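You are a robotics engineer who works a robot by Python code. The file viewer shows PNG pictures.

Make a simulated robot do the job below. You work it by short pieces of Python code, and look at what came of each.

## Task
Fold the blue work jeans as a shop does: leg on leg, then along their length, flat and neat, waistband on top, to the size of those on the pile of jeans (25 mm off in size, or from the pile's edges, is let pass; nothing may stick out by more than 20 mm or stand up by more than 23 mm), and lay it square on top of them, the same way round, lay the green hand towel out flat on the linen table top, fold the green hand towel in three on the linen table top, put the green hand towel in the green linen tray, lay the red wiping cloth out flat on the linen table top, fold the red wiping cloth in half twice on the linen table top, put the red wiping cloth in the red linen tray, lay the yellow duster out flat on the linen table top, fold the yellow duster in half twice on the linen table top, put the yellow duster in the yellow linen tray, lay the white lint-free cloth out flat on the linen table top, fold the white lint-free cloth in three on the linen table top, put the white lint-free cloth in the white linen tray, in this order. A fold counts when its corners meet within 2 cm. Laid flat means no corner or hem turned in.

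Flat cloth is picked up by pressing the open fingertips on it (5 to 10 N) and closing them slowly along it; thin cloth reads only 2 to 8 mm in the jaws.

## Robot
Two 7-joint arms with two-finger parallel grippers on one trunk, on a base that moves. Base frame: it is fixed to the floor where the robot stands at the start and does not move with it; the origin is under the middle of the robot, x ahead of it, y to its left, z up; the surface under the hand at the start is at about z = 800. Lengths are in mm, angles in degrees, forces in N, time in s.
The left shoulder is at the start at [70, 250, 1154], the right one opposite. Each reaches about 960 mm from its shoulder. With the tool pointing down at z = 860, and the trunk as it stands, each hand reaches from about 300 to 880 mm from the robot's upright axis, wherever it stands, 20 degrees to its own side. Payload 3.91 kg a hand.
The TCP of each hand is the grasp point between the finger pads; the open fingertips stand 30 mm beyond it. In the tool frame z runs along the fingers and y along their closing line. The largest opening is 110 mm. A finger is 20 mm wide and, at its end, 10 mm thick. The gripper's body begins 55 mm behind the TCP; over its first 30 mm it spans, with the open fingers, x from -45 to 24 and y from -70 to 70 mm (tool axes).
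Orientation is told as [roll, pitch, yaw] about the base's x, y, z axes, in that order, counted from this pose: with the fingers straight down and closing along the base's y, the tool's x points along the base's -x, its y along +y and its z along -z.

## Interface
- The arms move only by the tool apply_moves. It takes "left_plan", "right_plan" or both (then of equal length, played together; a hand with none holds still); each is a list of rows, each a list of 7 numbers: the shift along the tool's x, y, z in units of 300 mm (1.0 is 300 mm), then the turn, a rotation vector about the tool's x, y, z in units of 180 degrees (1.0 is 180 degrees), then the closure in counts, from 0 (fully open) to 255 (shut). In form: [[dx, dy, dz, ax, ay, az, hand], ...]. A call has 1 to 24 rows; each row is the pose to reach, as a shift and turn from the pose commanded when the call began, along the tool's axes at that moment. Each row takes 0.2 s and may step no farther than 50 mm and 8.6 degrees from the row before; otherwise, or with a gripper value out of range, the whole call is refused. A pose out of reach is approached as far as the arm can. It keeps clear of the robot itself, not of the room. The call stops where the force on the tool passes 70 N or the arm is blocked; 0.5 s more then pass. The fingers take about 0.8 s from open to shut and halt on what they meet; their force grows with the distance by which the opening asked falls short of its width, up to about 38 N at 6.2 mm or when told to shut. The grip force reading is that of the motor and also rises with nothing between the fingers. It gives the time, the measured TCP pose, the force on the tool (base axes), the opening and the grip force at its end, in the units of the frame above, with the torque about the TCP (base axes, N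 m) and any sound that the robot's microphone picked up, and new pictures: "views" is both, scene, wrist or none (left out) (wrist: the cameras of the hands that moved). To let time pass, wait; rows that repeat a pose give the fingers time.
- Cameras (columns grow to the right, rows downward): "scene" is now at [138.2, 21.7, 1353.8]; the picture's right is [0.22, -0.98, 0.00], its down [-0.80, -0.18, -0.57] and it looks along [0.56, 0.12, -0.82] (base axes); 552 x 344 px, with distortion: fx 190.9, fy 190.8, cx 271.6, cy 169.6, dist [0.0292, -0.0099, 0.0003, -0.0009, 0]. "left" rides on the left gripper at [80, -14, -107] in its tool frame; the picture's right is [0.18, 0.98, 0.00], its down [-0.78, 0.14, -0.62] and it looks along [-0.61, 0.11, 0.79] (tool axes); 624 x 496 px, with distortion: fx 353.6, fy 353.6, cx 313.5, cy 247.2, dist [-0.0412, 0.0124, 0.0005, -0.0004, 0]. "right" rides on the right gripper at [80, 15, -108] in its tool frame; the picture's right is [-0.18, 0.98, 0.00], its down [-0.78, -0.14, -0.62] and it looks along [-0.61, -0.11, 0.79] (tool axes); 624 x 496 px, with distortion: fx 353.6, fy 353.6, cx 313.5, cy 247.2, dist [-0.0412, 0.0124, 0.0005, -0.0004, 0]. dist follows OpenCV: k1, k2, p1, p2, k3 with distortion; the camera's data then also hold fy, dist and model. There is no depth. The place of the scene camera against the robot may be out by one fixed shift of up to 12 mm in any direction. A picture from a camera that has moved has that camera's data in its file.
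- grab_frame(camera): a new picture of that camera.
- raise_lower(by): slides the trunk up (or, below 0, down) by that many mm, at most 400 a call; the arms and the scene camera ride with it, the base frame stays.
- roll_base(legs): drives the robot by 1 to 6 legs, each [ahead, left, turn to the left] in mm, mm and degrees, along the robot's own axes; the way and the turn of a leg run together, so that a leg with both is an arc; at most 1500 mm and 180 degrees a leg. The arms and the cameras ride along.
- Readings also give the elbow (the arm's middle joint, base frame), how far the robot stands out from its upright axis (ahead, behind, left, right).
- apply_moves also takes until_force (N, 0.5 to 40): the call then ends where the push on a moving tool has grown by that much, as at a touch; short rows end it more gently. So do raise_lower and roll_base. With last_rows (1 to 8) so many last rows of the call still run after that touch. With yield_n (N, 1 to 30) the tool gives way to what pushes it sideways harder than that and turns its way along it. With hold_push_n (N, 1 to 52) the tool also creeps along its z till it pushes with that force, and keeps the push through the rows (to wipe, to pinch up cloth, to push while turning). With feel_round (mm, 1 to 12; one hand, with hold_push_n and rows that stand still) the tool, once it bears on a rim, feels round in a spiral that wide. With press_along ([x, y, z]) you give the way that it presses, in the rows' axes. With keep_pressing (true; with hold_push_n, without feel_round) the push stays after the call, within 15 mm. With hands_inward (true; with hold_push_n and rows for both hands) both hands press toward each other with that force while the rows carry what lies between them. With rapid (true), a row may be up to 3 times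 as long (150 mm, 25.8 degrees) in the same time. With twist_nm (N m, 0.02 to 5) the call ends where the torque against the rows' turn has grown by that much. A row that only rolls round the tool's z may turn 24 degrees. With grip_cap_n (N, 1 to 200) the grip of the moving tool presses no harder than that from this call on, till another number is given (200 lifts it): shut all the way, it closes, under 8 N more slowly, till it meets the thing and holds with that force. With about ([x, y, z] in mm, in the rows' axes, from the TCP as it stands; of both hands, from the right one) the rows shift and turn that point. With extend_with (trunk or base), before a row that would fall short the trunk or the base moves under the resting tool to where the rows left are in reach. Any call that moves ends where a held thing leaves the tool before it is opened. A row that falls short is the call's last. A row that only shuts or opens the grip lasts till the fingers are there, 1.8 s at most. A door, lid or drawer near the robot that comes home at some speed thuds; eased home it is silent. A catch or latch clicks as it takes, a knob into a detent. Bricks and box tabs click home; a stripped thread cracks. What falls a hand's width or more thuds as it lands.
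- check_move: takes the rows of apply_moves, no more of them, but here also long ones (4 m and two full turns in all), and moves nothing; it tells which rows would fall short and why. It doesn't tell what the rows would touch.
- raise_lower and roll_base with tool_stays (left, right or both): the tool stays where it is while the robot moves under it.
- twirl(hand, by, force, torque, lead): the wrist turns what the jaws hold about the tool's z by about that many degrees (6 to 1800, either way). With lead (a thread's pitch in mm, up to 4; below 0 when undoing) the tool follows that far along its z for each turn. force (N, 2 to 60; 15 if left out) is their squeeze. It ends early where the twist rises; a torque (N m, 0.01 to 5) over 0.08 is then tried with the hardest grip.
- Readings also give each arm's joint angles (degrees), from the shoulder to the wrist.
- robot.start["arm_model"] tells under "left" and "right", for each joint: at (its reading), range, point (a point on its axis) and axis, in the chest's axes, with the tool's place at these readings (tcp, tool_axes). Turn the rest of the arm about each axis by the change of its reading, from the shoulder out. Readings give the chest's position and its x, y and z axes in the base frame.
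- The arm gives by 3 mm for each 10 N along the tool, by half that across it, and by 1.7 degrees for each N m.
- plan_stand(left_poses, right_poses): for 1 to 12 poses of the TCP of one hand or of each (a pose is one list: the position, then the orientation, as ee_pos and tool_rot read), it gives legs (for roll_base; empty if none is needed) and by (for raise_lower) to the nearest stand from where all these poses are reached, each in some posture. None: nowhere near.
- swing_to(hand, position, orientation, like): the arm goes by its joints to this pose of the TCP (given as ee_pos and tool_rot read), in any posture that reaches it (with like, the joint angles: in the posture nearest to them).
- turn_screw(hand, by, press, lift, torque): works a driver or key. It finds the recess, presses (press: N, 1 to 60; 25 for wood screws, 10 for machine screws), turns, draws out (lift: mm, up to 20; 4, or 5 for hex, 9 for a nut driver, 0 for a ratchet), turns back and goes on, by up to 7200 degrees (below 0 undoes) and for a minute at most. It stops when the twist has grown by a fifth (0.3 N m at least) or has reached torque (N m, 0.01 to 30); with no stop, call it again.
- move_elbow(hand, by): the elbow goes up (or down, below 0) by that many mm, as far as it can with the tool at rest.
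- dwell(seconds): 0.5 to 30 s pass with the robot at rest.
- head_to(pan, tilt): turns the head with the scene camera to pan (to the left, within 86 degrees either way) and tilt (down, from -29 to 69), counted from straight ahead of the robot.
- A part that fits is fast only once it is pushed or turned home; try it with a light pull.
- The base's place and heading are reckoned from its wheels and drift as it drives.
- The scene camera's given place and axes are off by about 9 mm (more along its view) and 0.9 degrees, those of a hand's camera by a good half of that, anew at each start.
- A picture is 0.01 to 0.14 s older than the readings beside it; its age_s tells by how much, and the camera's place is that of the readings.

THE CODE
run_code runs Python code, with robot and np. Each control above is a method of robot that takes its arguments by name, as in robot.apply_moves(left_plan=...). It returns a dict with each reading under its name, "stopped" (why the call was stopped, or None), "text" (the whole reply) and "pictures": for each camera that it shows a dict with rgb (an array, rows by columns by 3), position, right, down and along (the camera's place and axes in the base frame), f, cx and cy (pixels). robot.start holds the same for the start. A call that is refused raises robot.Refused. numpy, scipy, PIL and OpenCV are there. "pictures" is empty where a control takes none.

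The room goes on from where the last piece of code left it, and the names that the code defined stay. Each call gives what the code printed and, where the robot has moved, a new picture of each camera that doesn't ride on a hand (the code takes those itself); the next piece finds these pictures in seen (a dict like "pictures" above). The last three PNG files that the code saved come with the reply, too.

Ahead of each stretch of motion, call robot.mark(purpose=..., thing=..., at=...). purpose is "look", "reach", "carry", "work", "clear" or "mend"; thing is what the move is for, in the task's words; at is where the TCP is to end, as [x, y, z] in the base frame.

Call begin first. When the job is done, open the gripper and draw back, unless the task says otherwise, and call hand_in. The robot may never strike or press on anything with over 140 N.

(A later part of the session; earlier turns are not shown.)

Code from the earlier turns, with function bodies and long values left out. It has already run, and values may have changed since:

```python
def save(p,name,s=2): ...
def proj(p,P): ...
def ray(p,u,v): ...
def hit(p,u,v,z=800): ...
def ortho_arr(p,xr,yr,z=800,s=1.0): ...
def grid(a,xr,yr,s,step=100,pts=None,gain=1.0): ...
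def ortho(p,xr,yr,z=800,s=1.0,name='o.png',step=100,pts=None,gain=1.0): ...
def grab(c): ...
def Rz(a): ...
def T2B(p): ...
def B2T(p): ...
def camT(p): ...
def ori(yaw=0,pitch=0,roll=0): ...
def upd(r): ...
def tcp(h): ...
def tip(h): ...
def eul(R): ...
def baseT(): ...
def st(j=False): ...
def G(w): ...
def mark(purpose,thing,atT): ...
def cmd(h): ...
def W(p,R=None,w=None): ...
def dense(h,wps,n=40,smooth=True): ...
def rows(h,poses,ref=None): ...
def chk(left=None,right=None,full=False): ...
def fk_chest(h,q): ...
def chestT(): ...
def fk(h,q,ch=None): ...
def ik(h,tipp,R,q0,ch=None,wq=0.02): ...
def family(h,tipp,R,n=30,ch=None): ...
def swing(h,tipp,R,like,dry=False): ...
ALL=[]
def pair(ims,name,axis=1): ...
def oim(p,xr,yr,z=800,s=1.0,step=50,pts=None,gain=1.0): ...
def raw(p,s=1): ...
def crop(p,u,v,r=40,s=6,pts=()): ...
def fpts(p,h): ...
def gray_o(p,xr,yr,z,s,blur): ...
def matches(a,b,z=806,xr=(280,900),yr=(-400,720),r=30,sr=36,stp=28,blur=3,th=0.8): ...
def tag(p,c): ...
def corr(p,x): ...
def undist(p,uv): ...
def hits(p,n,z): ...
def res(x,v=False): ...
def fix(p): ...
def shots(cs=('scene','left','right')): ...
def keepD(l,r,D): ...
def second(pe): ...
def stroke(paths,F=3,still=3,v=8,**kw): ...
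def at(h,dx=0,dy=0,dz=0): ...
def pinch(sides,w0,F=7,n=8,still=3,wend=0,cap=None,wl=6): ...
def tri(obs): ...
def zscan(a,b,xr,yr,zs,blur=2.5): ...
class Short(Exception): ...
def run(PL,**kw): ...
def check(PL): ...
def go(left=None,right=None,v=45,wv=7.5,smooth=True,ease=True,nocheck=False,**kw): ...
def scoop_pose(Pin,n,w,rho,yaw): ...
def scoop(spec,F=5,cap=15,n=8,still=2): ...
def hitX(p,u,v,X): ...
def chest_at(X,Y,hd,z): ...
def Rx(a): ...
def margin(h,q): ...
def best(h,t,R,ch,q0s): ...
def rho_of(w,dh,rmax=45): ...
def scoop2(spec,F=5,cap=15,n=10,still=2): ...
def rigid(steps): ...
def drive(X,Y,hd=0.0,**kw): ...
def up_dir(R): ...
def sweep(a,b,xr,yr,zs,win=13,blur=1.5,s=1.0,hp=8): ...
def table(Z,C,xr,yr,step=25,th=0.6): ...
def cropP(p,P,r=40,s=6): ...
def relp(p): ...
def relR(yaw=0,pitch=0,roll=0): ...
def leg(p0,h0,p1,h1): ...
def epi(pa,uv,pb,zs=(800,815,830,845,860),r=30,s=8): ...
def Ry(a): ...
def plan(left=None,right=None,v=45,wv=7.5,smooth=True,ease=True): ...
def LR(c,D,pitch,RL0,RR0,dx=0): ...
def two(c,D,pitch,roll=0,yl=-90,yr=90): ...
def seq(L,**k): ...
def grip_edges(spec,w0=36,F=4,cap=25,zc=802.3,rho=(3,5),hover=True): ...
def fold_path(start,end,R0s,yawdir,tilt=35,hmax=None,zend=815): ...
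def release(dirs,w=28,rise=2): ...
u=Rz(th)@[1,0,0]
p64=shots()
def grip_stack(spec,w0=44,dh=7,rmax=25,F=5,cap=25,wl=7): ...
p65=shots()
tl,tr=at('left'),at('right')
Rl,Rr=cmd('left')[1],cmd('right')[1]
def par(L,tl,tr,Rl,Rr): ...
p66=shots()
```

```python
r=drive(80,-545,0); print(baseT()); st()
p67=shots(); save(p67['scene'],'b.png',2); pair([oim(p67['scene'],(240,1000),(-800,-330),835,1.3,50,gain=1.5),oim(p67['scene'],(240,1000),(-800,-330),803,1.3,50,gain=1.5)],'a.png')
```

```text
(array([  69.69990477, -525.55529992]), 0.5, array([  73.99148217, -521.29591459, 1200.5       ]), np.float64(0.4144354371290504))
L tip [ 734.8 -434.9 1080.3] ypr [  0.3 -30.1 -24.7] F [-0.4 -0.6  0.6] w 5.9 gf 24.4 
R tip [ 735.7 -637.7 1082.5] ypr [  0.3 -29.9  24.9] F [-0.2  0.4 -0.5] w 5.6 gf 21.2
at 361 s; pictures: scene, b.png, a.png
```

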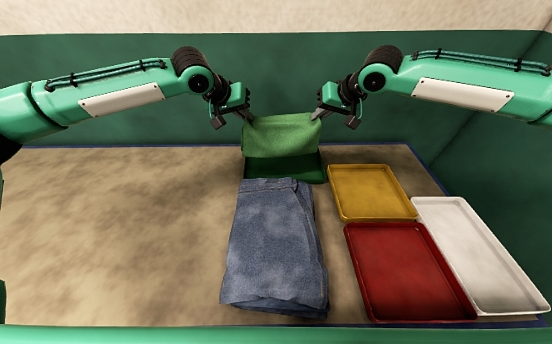

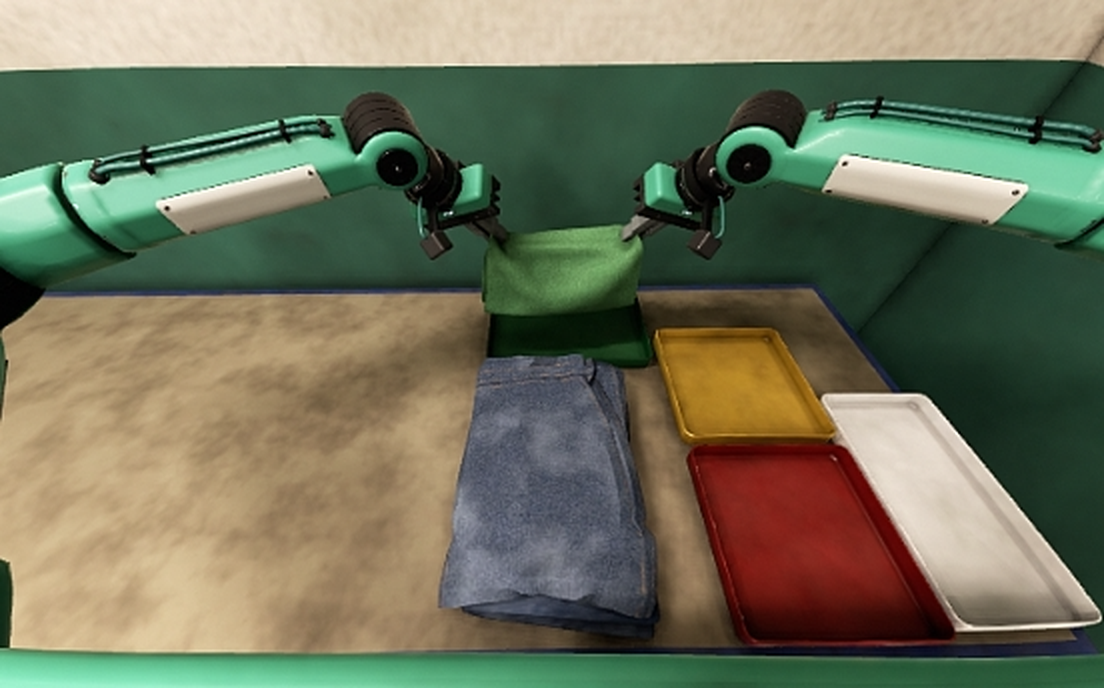

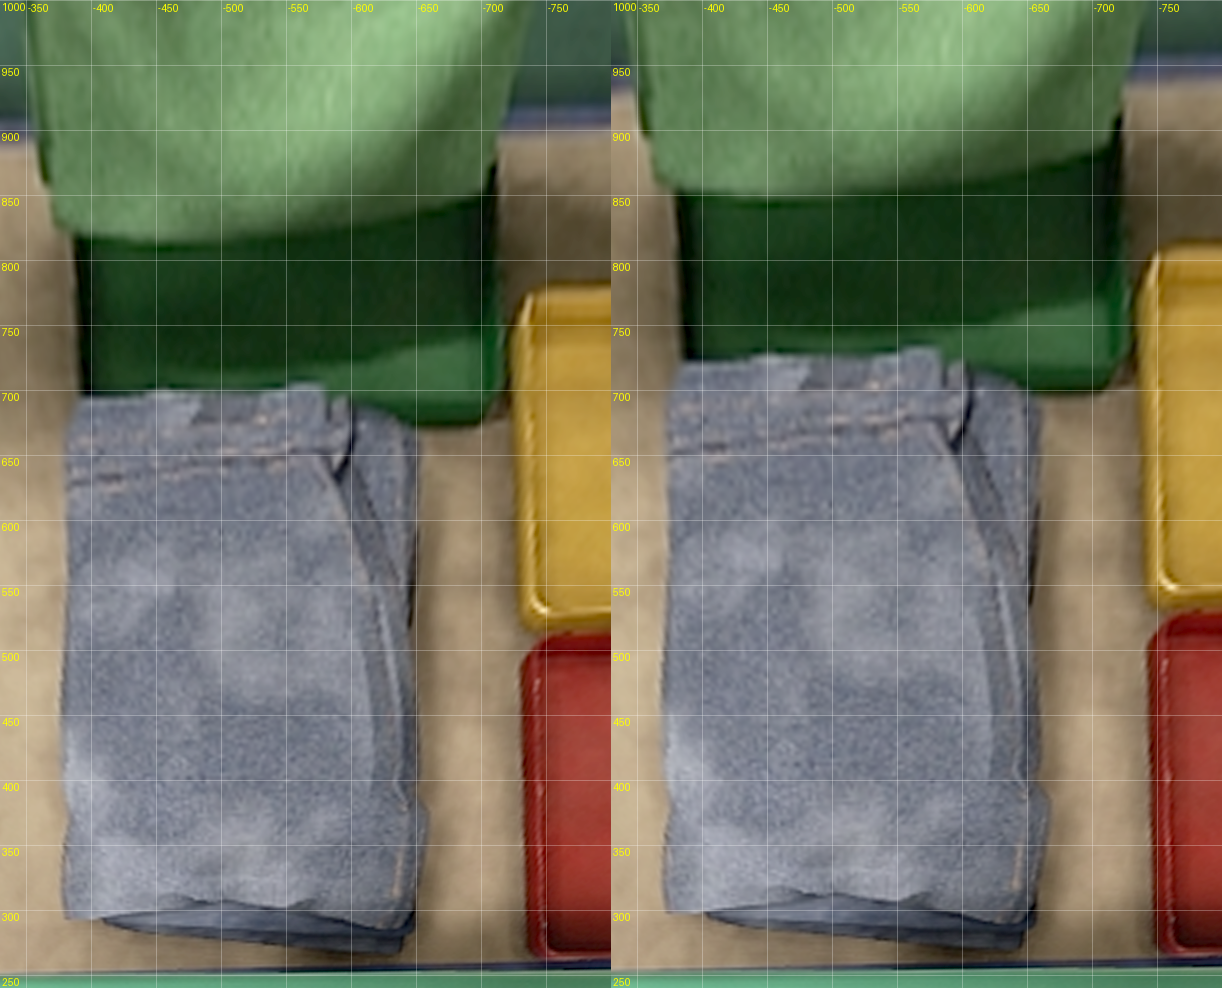

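```python
st(True)
```

```text
L tip [ 734.8 -434.9 1080.3] ypr [  0.3 -30.1 -24.7] F [-0.4 -0.6  0.6] w 5.9 gf 24.4 [ 95  41 -88 105  79 -59  61]
R tip [ 735.7 -637.7 1082.5] ypr [  0.3 -29.9  24.9] F [-0.2  0.4 -0.5] w 5.6 gf 21.2 [102  46 -96 106  85 -53  58]
at 361 s; pictures: none, as the robot has not moved
```

```python
P=shots()
print(baseT())
save(P['scene'],'s.png',2)
pair([raw(P['left'],1).rotate(180),raw(P['right'],1).rotate(180)],'h.png')
oim(P['scene'],(600,1000),(-800,-300),835,2.0).save('o.png')
```

```text
(array([  69.69990477, -525.55529992]), 0.5, array([  73.99148217, -521.29591459, 1200.5       ]), np.float64(0.4144354371290504))
at 361 s; pictures: s.png, h.png, o.png
```

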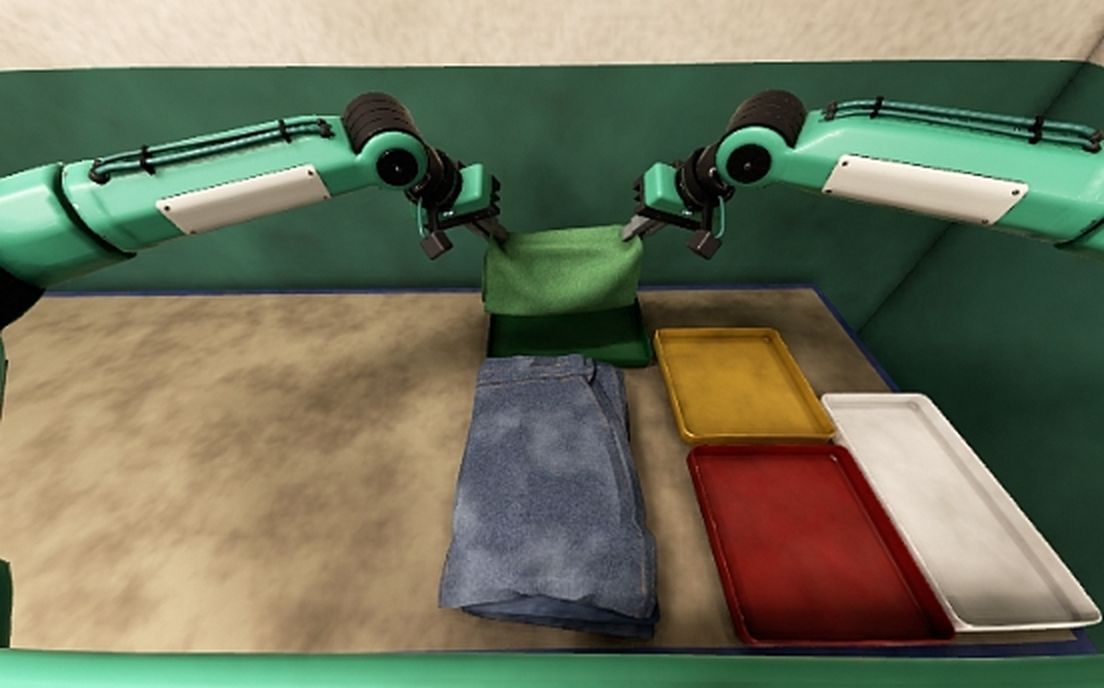

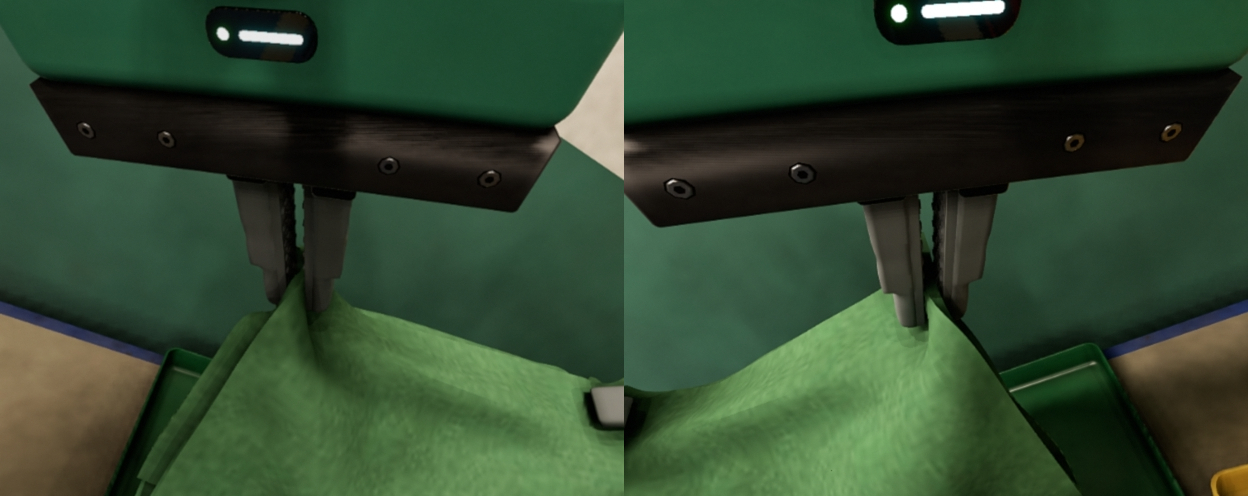

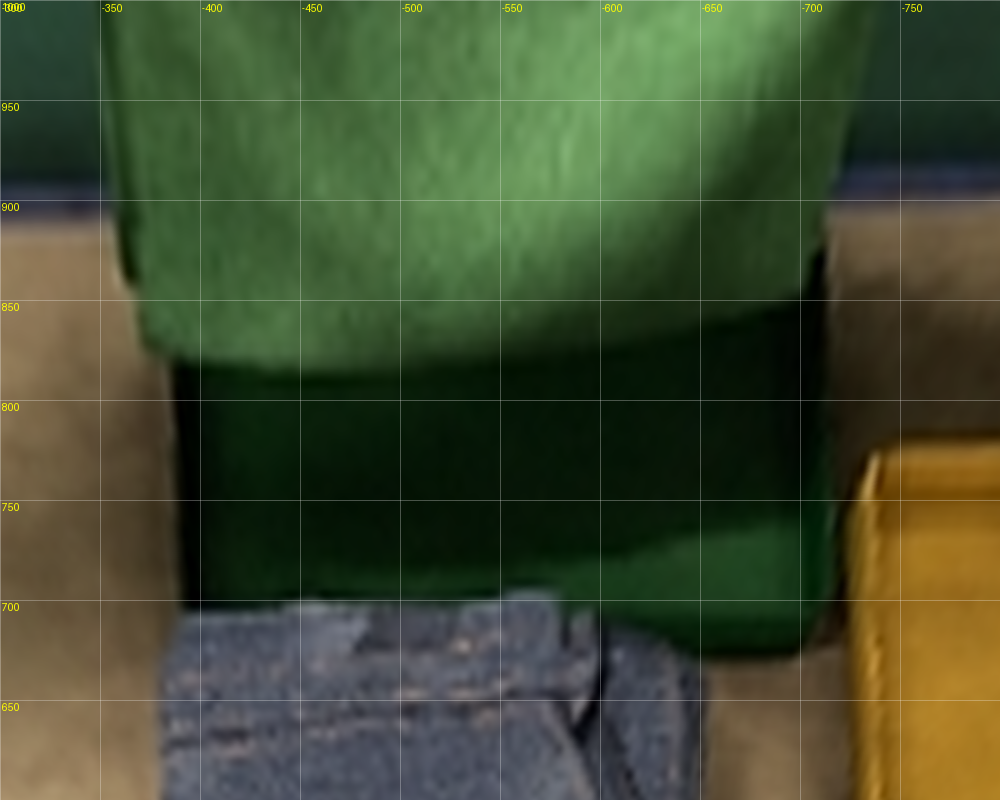

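```python
a=oim(P['left'],(700,1000),(-500,-300),835,2.5,gain=2.0); b=oim(P['right'],(700,1000),(-800,-600),835,2.5,gain=2.0)
pair([a,b],'o.png')
a=oim(P['left'],(700,1000),(-500,-300),803,2.5,gain=2.0); b=oim(P['right'],(700,1000),(-800,-600),803,2.5,gain=2.0)
pair([a,b],'o2.png')
oim(P['scene'],(600,1000),(-800,-300),803,2.0,gain=2.5).save('o3.png')
```

```text
at 361 s; pictures: o.png, o2.png, o3.png
```

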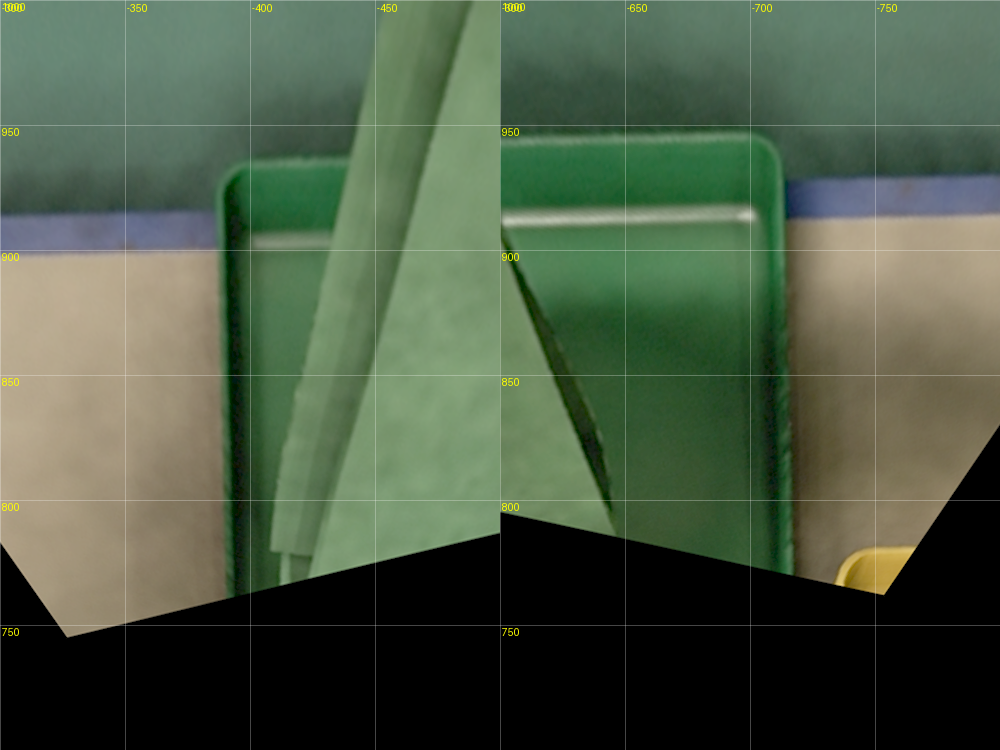

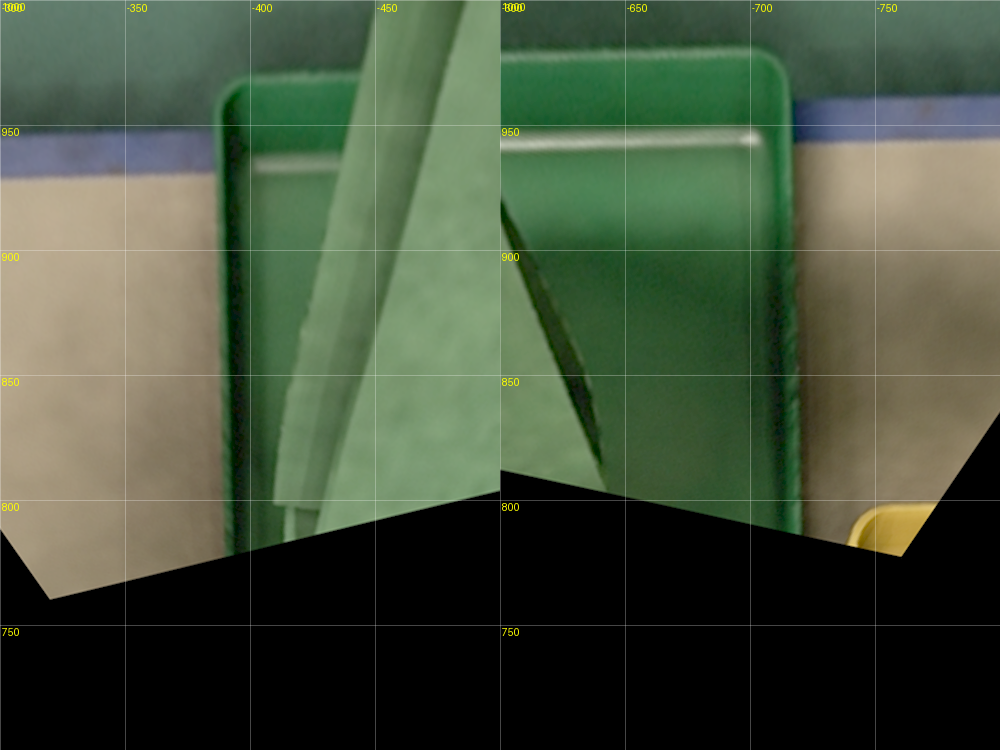

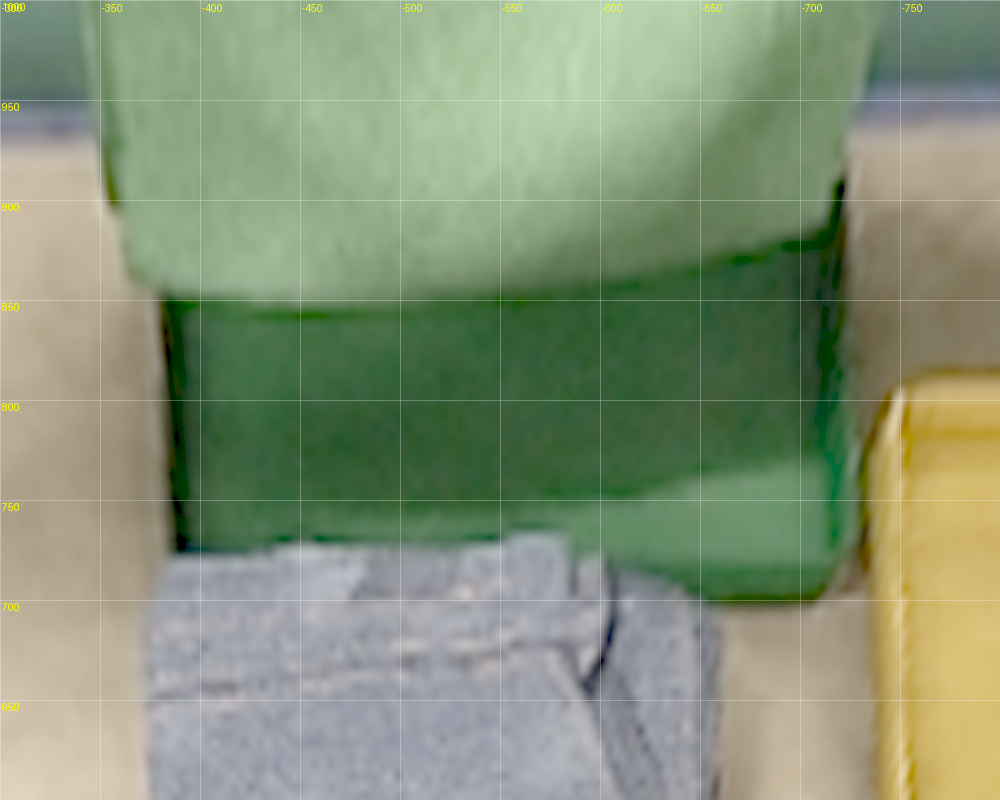

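```python
def tw(X,z,p,yc=-551,D=202,rot=1.6):
    dx=np.tan(np.radians(rot))*D/2
    return (W([X-dx,yc+D/2,z],Rz(rot)@Ry(p)@Rx(-25)@ori(0)),W([X+dx,yc-D/2,z],Rz(rot)@Ry(p)@Rx(25)@ori(0)))
L=[tw(744,1010,-25),tw(748,955,-22),tw(772,930,-20),tw(808,895,-18),tw(843,859,-17),tw(868,833,-16),tw(879,819,-16)]
Ll=[a for a,b in L]; Lr=[b for a,b in L]
chk(Ll,Lr)
```

```text
9 rows; every row is in reach
at 361 s; pictures: scene
```

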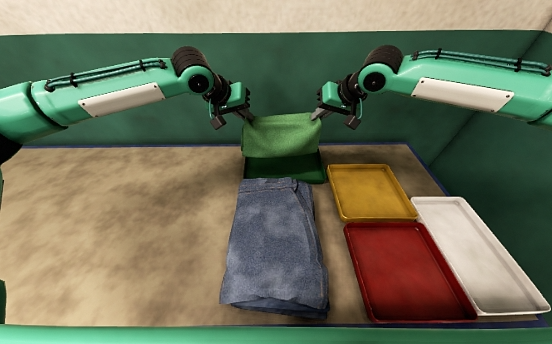

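```python
mark('carry','green hand towel into the green linen tray',[879,-551,849])
go(Ll,Lr,v=22); st(True)
P=shots()
pair([raw(P['left'],1).rotate(180),raw(P['right'],1).rotate(180)],'h.png')
oim(P['scene'],(650,1000),(-800,-300),808,2.0,gain=1.5).save('o.png')
```

```text
L tip [ 874.6 -451.4  819.8] ypr [  1.4 -16.1 -25.3] F [ 0.4 -0.5  1.1] w 5.9 gf 24.5 [ 74  18 -88  53  93 -51  28]
R tip [ 880.8 -651.8  818.3] ypr [  1.4 -16.   25. ] F [-1.   1.   1.4] w 5.5 gf 21.4 [ 76  24 -93  53 104 -51  17]
["left joints allow a turn about the tool's z of: [190.0, -150.0]", "right joints allow a turn about the tool's z of: [160.0, -180.0]"]
at 365 s; pictures: scene, h.png, o.png
```

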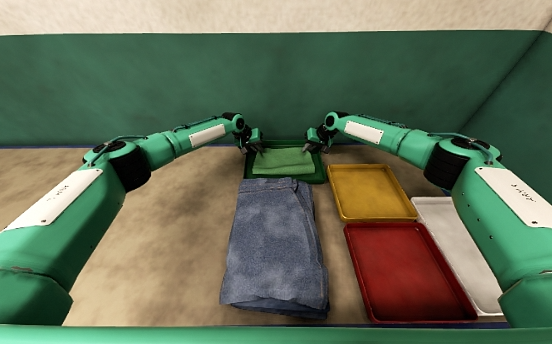

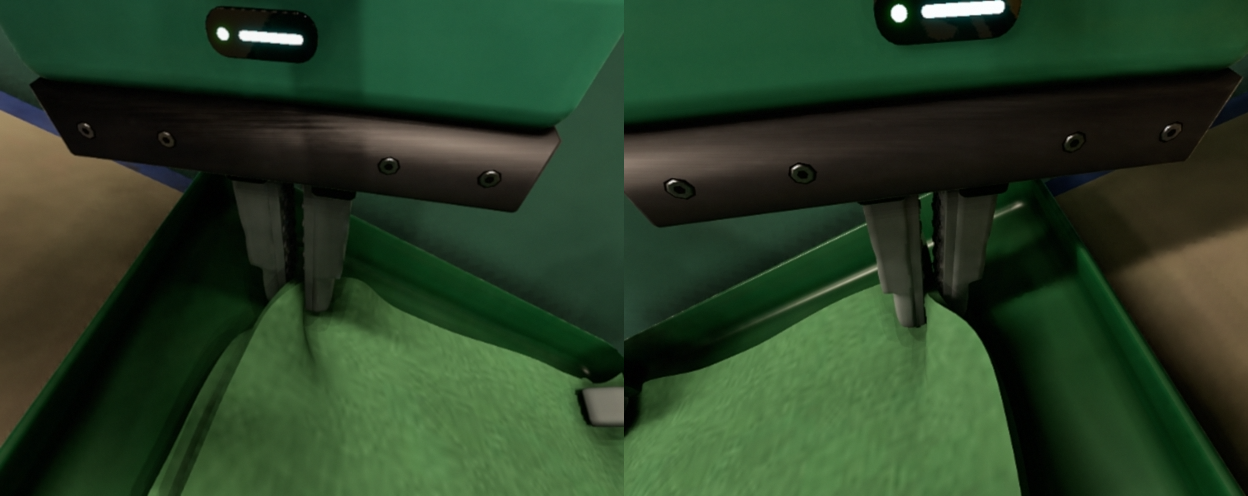

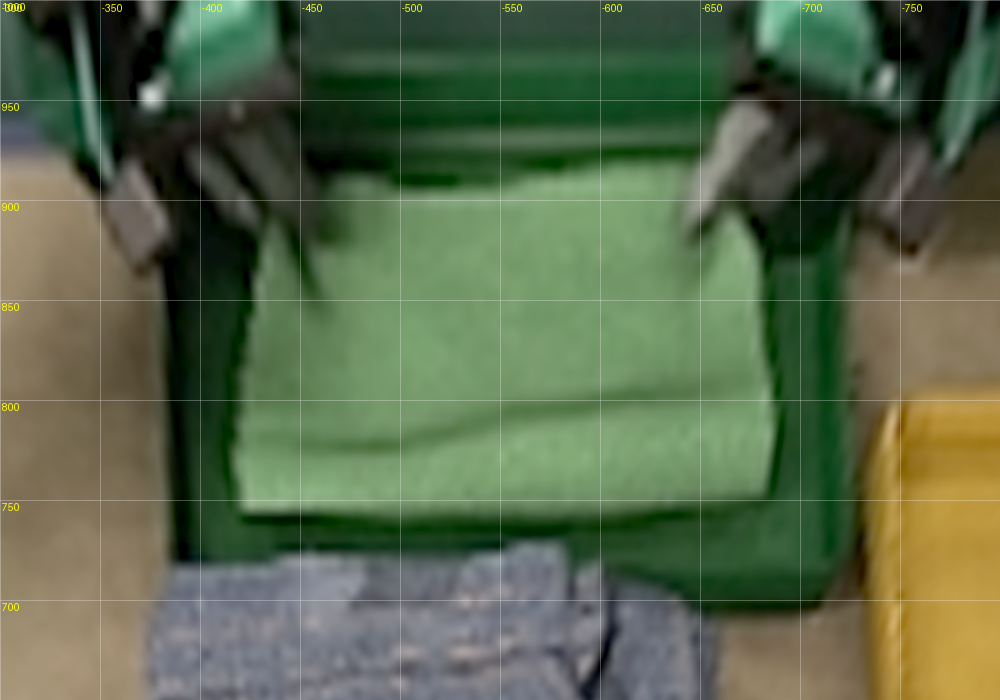

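```python
from PIL import Image
ims=[grab('scene')['rgb'].astype(float) for i in range(6)]
m=np.mean(ims,0)
im=Image.fromarray(np.clip(m[130:195,235:335]*1.5,0,255).astype(np.uint8)).resize((1000,650),Image.LANCZOS); im.save('z.png')
print(len(ALL))
for i,p in enumerate(ALL[-30:]): print(len(ALL)-30+i,p['cam'],np.round(p['base'][0]),np.round(p['hand']['left'][0]) if isinstance(p['hand']['left'],tuple) else '')
```

```text
194
164 left [ 78. 436.] [547. 526. 838.]
165 right [ 78. 436.] [547. 526. 838.]
166 scene [ 78. 436.] [377. 516. 900.]
167 left [ 78. 436.] [377. 516. 900.]
168 right [ 78. 436.] [377. 516. 900.]
169 left [ 35. 434.] [333. 517. 899.]
170 right [ 35. 434.] [333. 517. 899.]
171 left [ 35. 434.] [366. 518. 837.]
172 right [ 35. 434.] [366. 518. 837.]
173 scene [ 35. 434.] [673. 533. 845.]
174 left [ 35. 434.] [673. 533. 845.]
175 right [ 35. 434.] [673. 533. 845.]
176 scene [ 35. 434.] [595. 539. 910.]
177 left [ 35. 434.] [595. 539. 910.]
178 right [ 35. 434.] [595. 539. 910.]
179 scene [ 35. 434.] [671. 527. 835.]
180 left [ 35. 434.] [671. 527. 835.]
181 right [ 35. 434.] [671. 527. 835.]
182 scene [ 35. 434.] [ 688.  527. 1105.]
183 left [ 35. 434.] [ 688.  527. 1105.]
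184 right [ 35. 434.] [ 688.  527. 1105.]
185 scene [  70. -526.] [ 721. -422. 1104.]
186 left [  70. -526.] [ 721. -422. 1104.]
187 right [  70. -526.] [ 721. -422. 1104.]
188 scene [  70. -526.] [ 721. -422. 1104.]
189 left [  70. -526.] [ 721. -422. 1104.]
190 right [  70. -526.] [ 721. -422. 1104.]
191 scene [  70. -525.] [ 867. -439.  846.]
192 left [  70. -525.] [ 867. -439.  846.]
193 right [  70. -525.] [ 867. -439.  846.]
at 365 s; pictures: z.png
```

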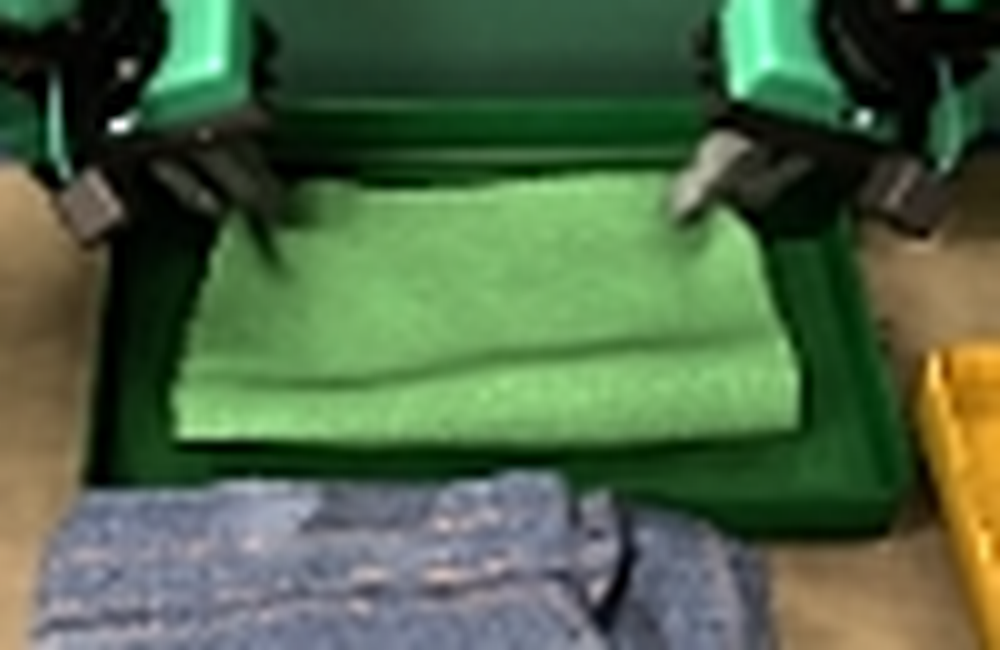

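```python
a=oim(ALL[176],(470,770),(270,590),808,2.0,gain=1.2); b=oim(ALL[177],(470,770),(270,590),808,2.0,gain=1.2)
pair([a,b],'o.png')
save(ALL[182],'s.png',2)
pair([raw(ALL[189],1).rotate(180),raw(ALL[190],1).rotate(180)],'h.png')
```

```text
at 365 s; pictures: o.png, s.png, h.png
```

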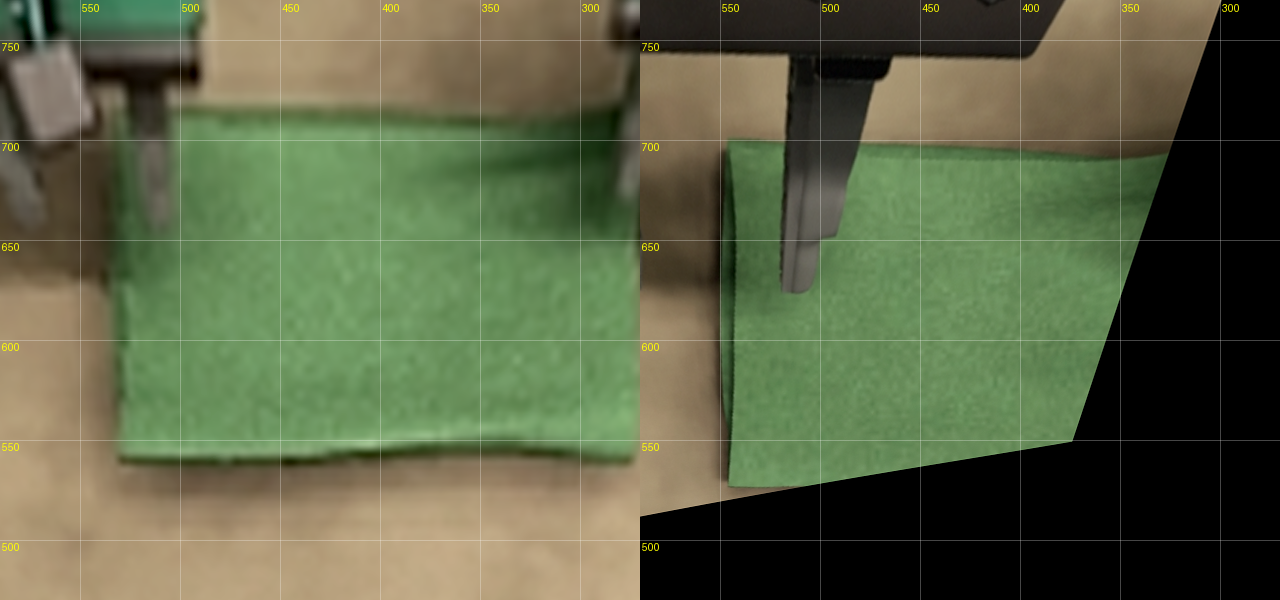

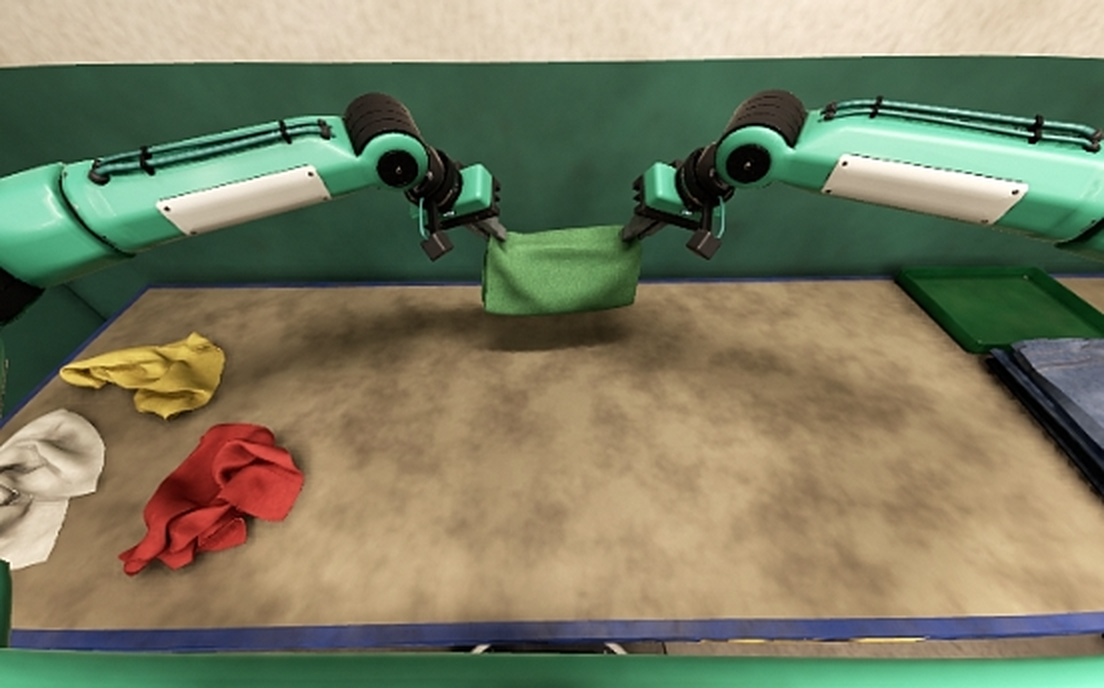

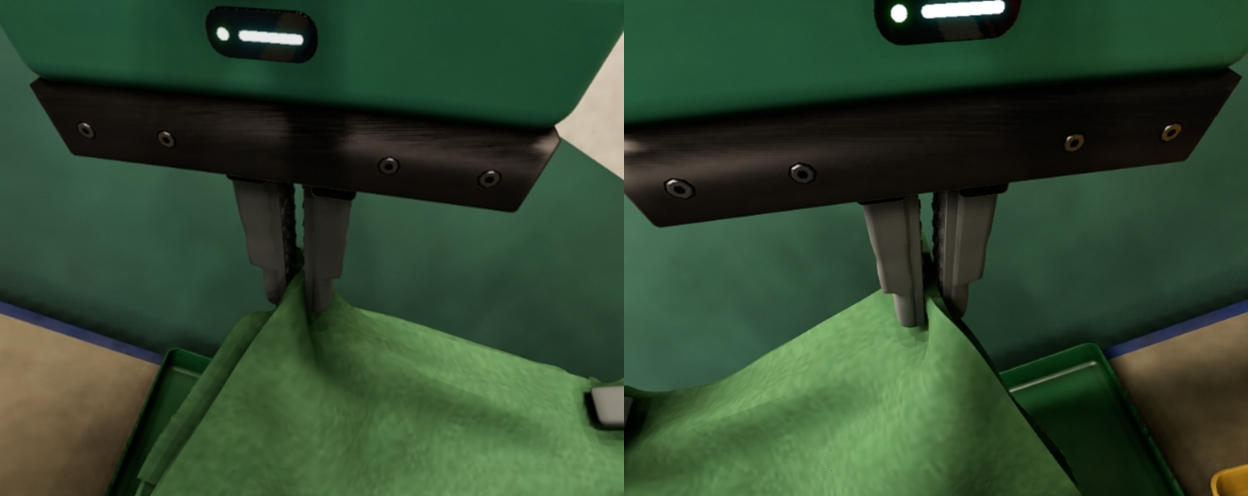

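```python
tl,tr=at('left'),at('right'); Rl,Rr=cmd('left')[1],cmd('right')[1]
mark('clear','green hand towel',[760,-551,960])
go([W(tl+[4,4,3],None,18),W(tl+[5,9,8],None,30),W(tl+[5,15,20],None,40)],[W(tr+[4,-4,3],None,18),W(tr+[5,-9,8],None,30),W(tr+[5,-15,20],None,40)],v=10,ease=False)
go([W(tl+[-5,22,60],None,40),W([765,-450,935],ori(0,-5,-10),30)],[W(tr+[-5,-22,60],None,40),W([765,-650,935],ori(0,-5,10),30)],v=35); st()
P=shots()
pair([raw(P['left'],1).rotate(180),raw(P['right'],1).rotate(180)],'h.png')
pair([oim(P[c],(680,960),(-730,-380),810,1.8,gain=1.5) for c in ('left','right')],'o.png')
```

```text
L tip [ 764.4 -448.1  933.9] ypr [  0.   -4.7 -10.1] F [0.1 0.5 0. ] w 30.4 gf 0.0 
R tip [ 765.1 -650.4  933.7] ypr [-0.1 -5.  10. ] F [0.5 0.1 0.3] w 30.4 gf 0.1 
["left joints allow a turn about the tool's z of: [220.0, -120.0]", "right joints allow a turn about the tool's z of: [120.0, -220.0]"]
at 368 s; pictures: scene, h.png, o.png
```

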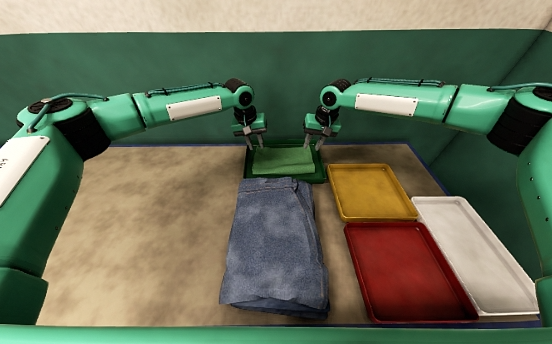

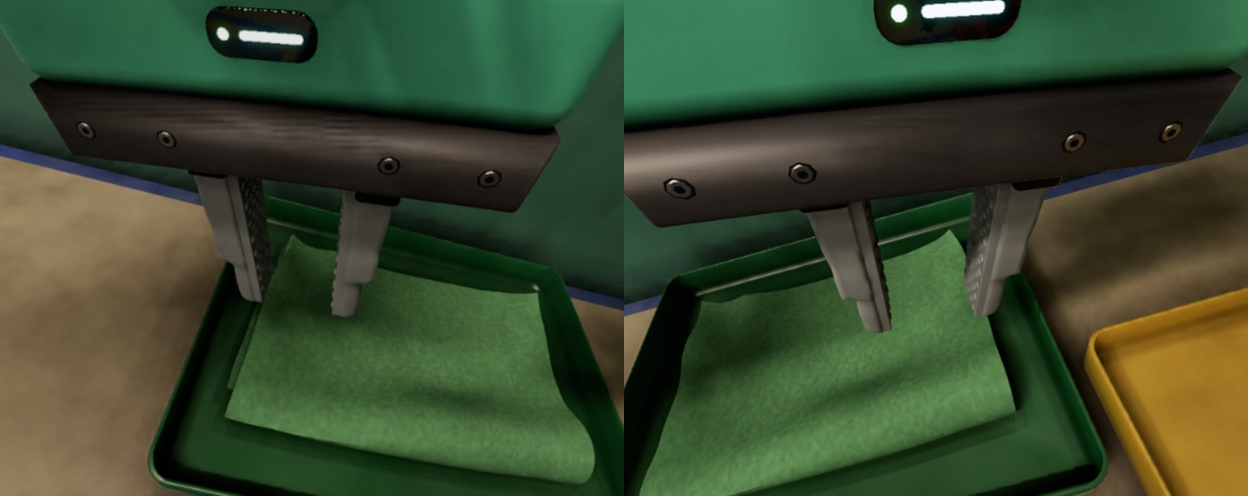

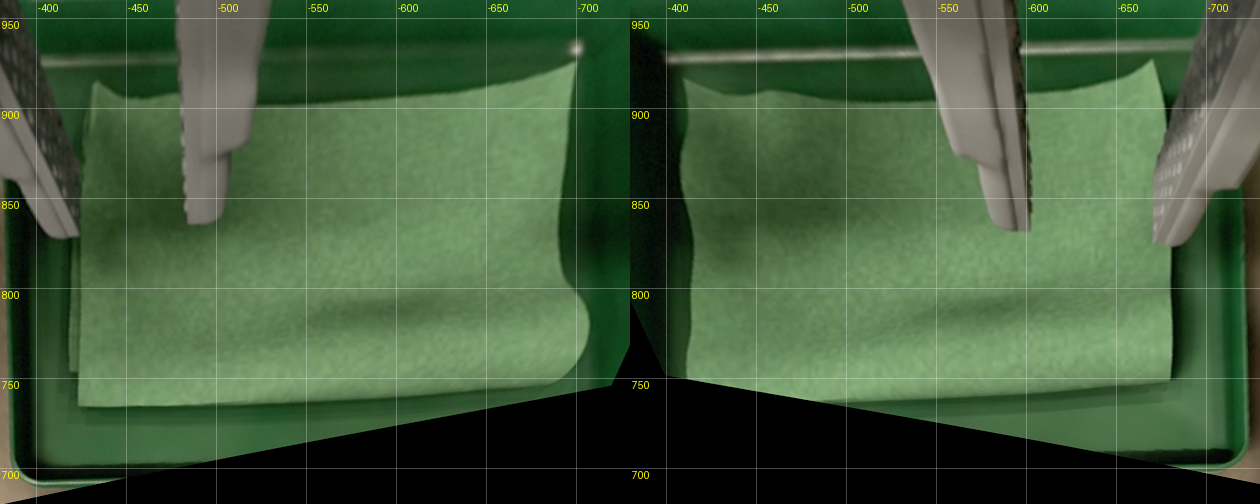

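```python
xr,yr=(720,930),(-700,-400)
Z,C=sweep(P['left'],P['right'],xr,yr,np.arange(798,850,1.0))[:2]
table(Z,C,xr,yr,15)
raw(P['left'],2).rotate(180).crop((380,420,1248,992)).save('a.png')
raw(P['right'],2).rotate(180).crop((0,420,900,992)).save('b.png')
```

```text
    -412 -427 -442 -457 -472 -487 -502 -517 -532 -547 -562 -577 -592 -607 -622 -637 -652 -667 -682 -697
918  808  817  818  817    .    .    .    .    .    .    .    .    .    .  849  849  849  849    .    .
903    .    .  829  828    .    .    .    .    .    .    .    .    .    .  822  827  833    .    .    .
888    .    .  829  827    .    .    .    .    .  849    .    .    .    .  830  830  833  835    .    .
873    .  829  829  828    .    .    .    .  835  847    .    .    .    .    .  832  833  833    .    .
858    .  829  829    .    .    .    .    .  843  849    .    .    .    .    .    .    .    .    .    .
843    .    .    .    .    .    .    .    .  849  849    .    .    .    .    .    .    .    .    .    .
828    .    .    .    .    .    .    .    .  818  818  817    .    .    .    .    .    .    .    .    .
813    .    .    .  817    .    .    .    .  818  818  818  817  803    .  819  821    .    .    .    .
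798    .  817  818  818  817    .  817  818  818  819  819  819  819  821  821  823    .    .    .    .
783    .    .  820  821    .  818  818  818  820  829  832  832  832  829  823  825    .    .  838  838
768    .    .    .    .  798  798  818  828  829  832  834  835  835  835  835  837  838  838  838  838
753    .    .    .    .  798  798  820  840  849  849  849  849  849  849    .    .    .    .    .    .
738    .    .    .    .  798  799  827  845  849  849  849  849  849    .    .    .    .    .    .    .
723    .    .    .    .  798  803  830  847  849  849  849  849  849    .    .    .    .    .    .    .
at 368 s; pictures: a.png, b.png
```

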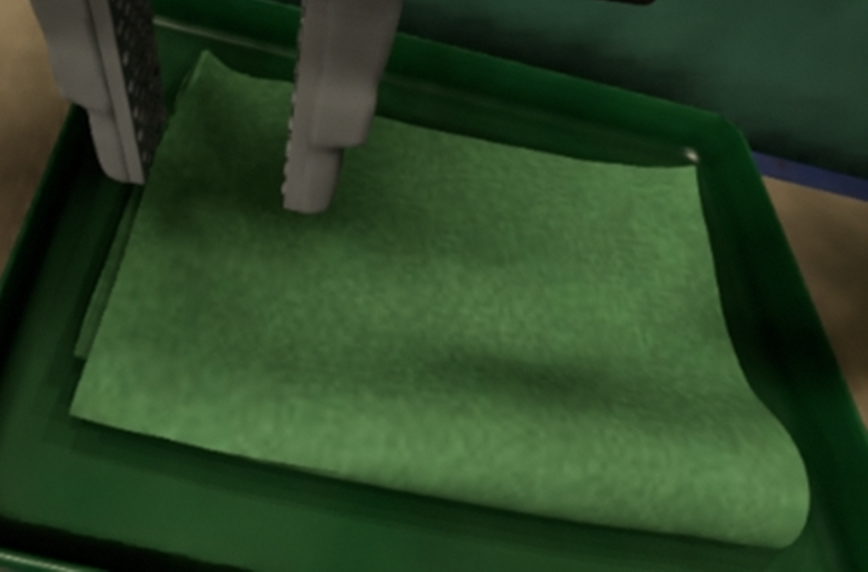

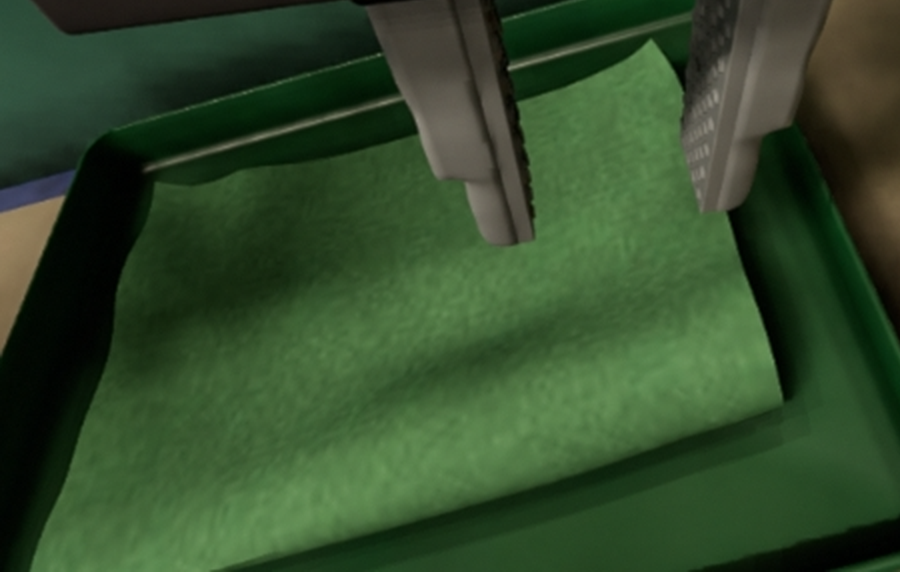

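```python
Rl=Rz(-75)@ori(0,-22,0); Rr=Rz(75)@ori(0,-22,0)
Ll=[W([805,-385,888],Rl,30)]; Lr=[W([808,-718,888],Rr,30)]
mark('look','green hand towel',[805,-385,915])
go(Ll,Lr,v=35); st(True)
P=shots()
raw(P['left'],2).rotate(180).crop((0,400,1248,992)).save('a.png')
raw(P['right'],2).rotate(180).crop((0,400,1248,992)).save('b.png')
```

```text
L tip [ 804.6 -385.3  889.6] ypr [-75.1 -22.    0.3] F [-0.5  0.8  0.2] w 30.4 gf 0.1 [ 80  30 -89  71  96 -66 -38]
R tip [ 807.3 -716.2  888.7] ypr [ 75.5 -21.9  -0.3] F [-0.5 -0.6  0. ] w 30.4 gf 0.1 [ 84  37 -95  72 103 -63 -44]
["left joints allow a turn about the tool's z of: [130.0, -210.0]", "right joints allow a turn about the tool's z of: [240.0, -120.0]"]
at 371 s; pictures: scene, a.png, b.png
```

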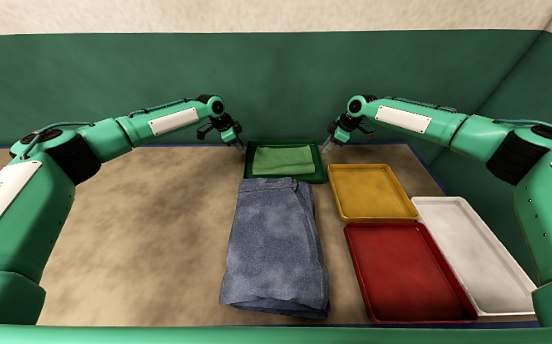

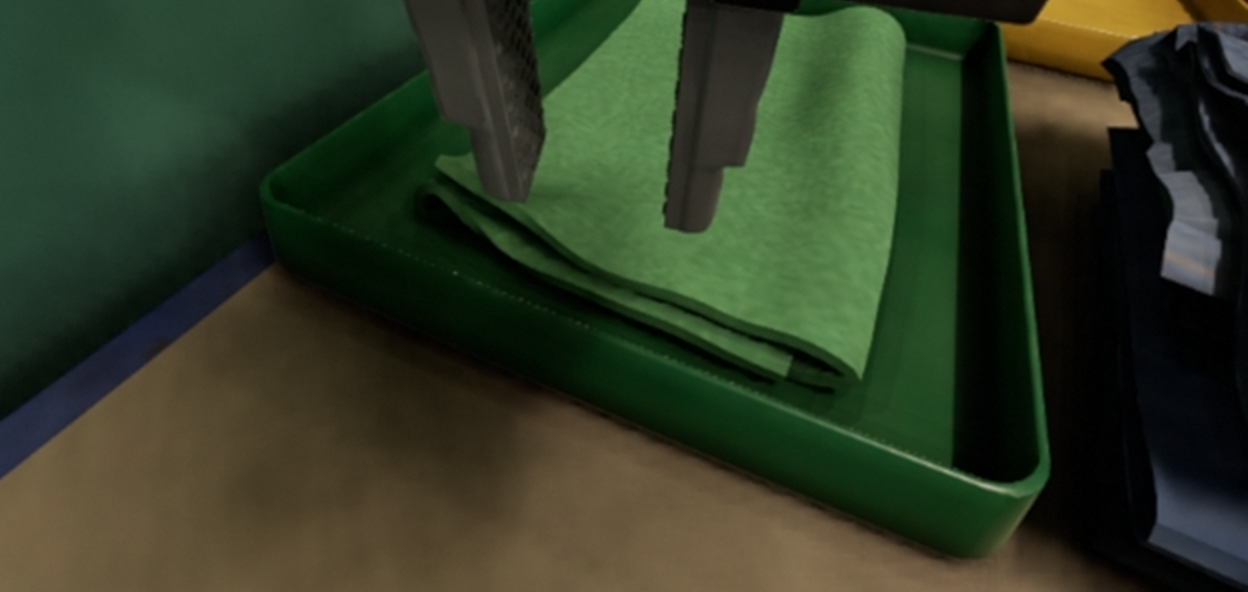

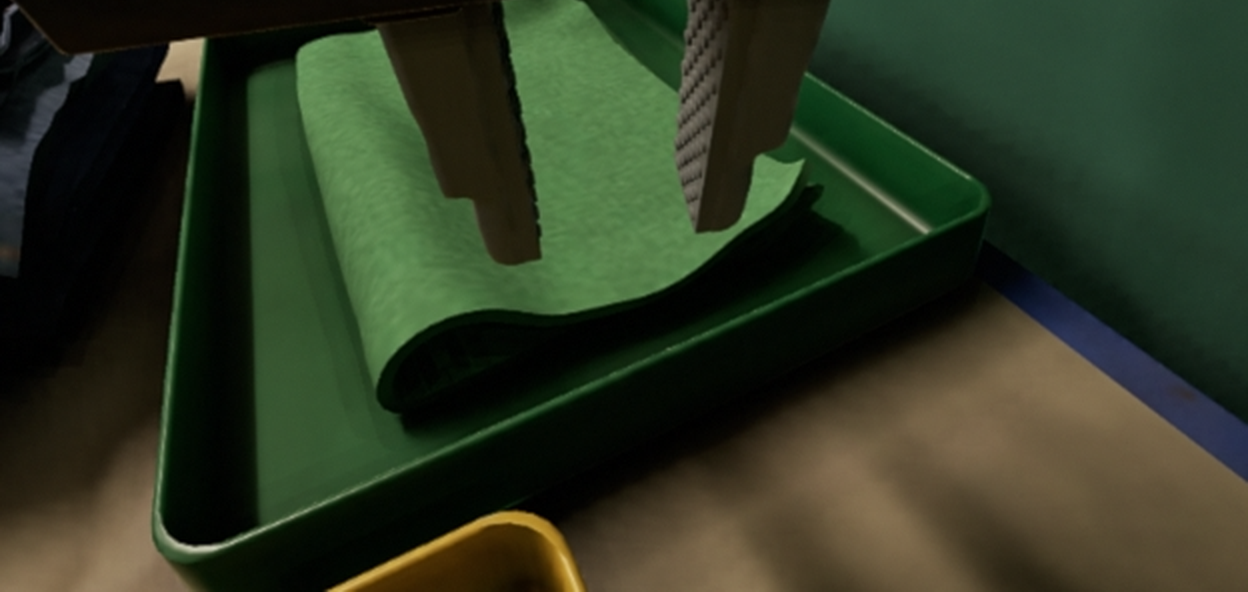

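```python
def avg(c,n=8):
    return np.mean([grab(c)['rgb'].astype(float) for i in range(n)],0)
def gam(m,box,s=4,g=0.5,k=1.0):
    a=np.clip((m/255*k)**g*255,0,255).astype(np.uint8)
    im=Image.fromarray(a).rotate(180).crop(box); return im.resize((im.width*s,im.height*s),Image.BICUBIC)
mr=avg('right'); ml=avg('left')
gam(mr,(160,250,460,440),4,0.45,1.5).save('a.png'); gam(ml,(180,250,460,420),4,0.6,1.3).save('b.png')
```

```text
at 371 s; pictures: a.png, b.png
```

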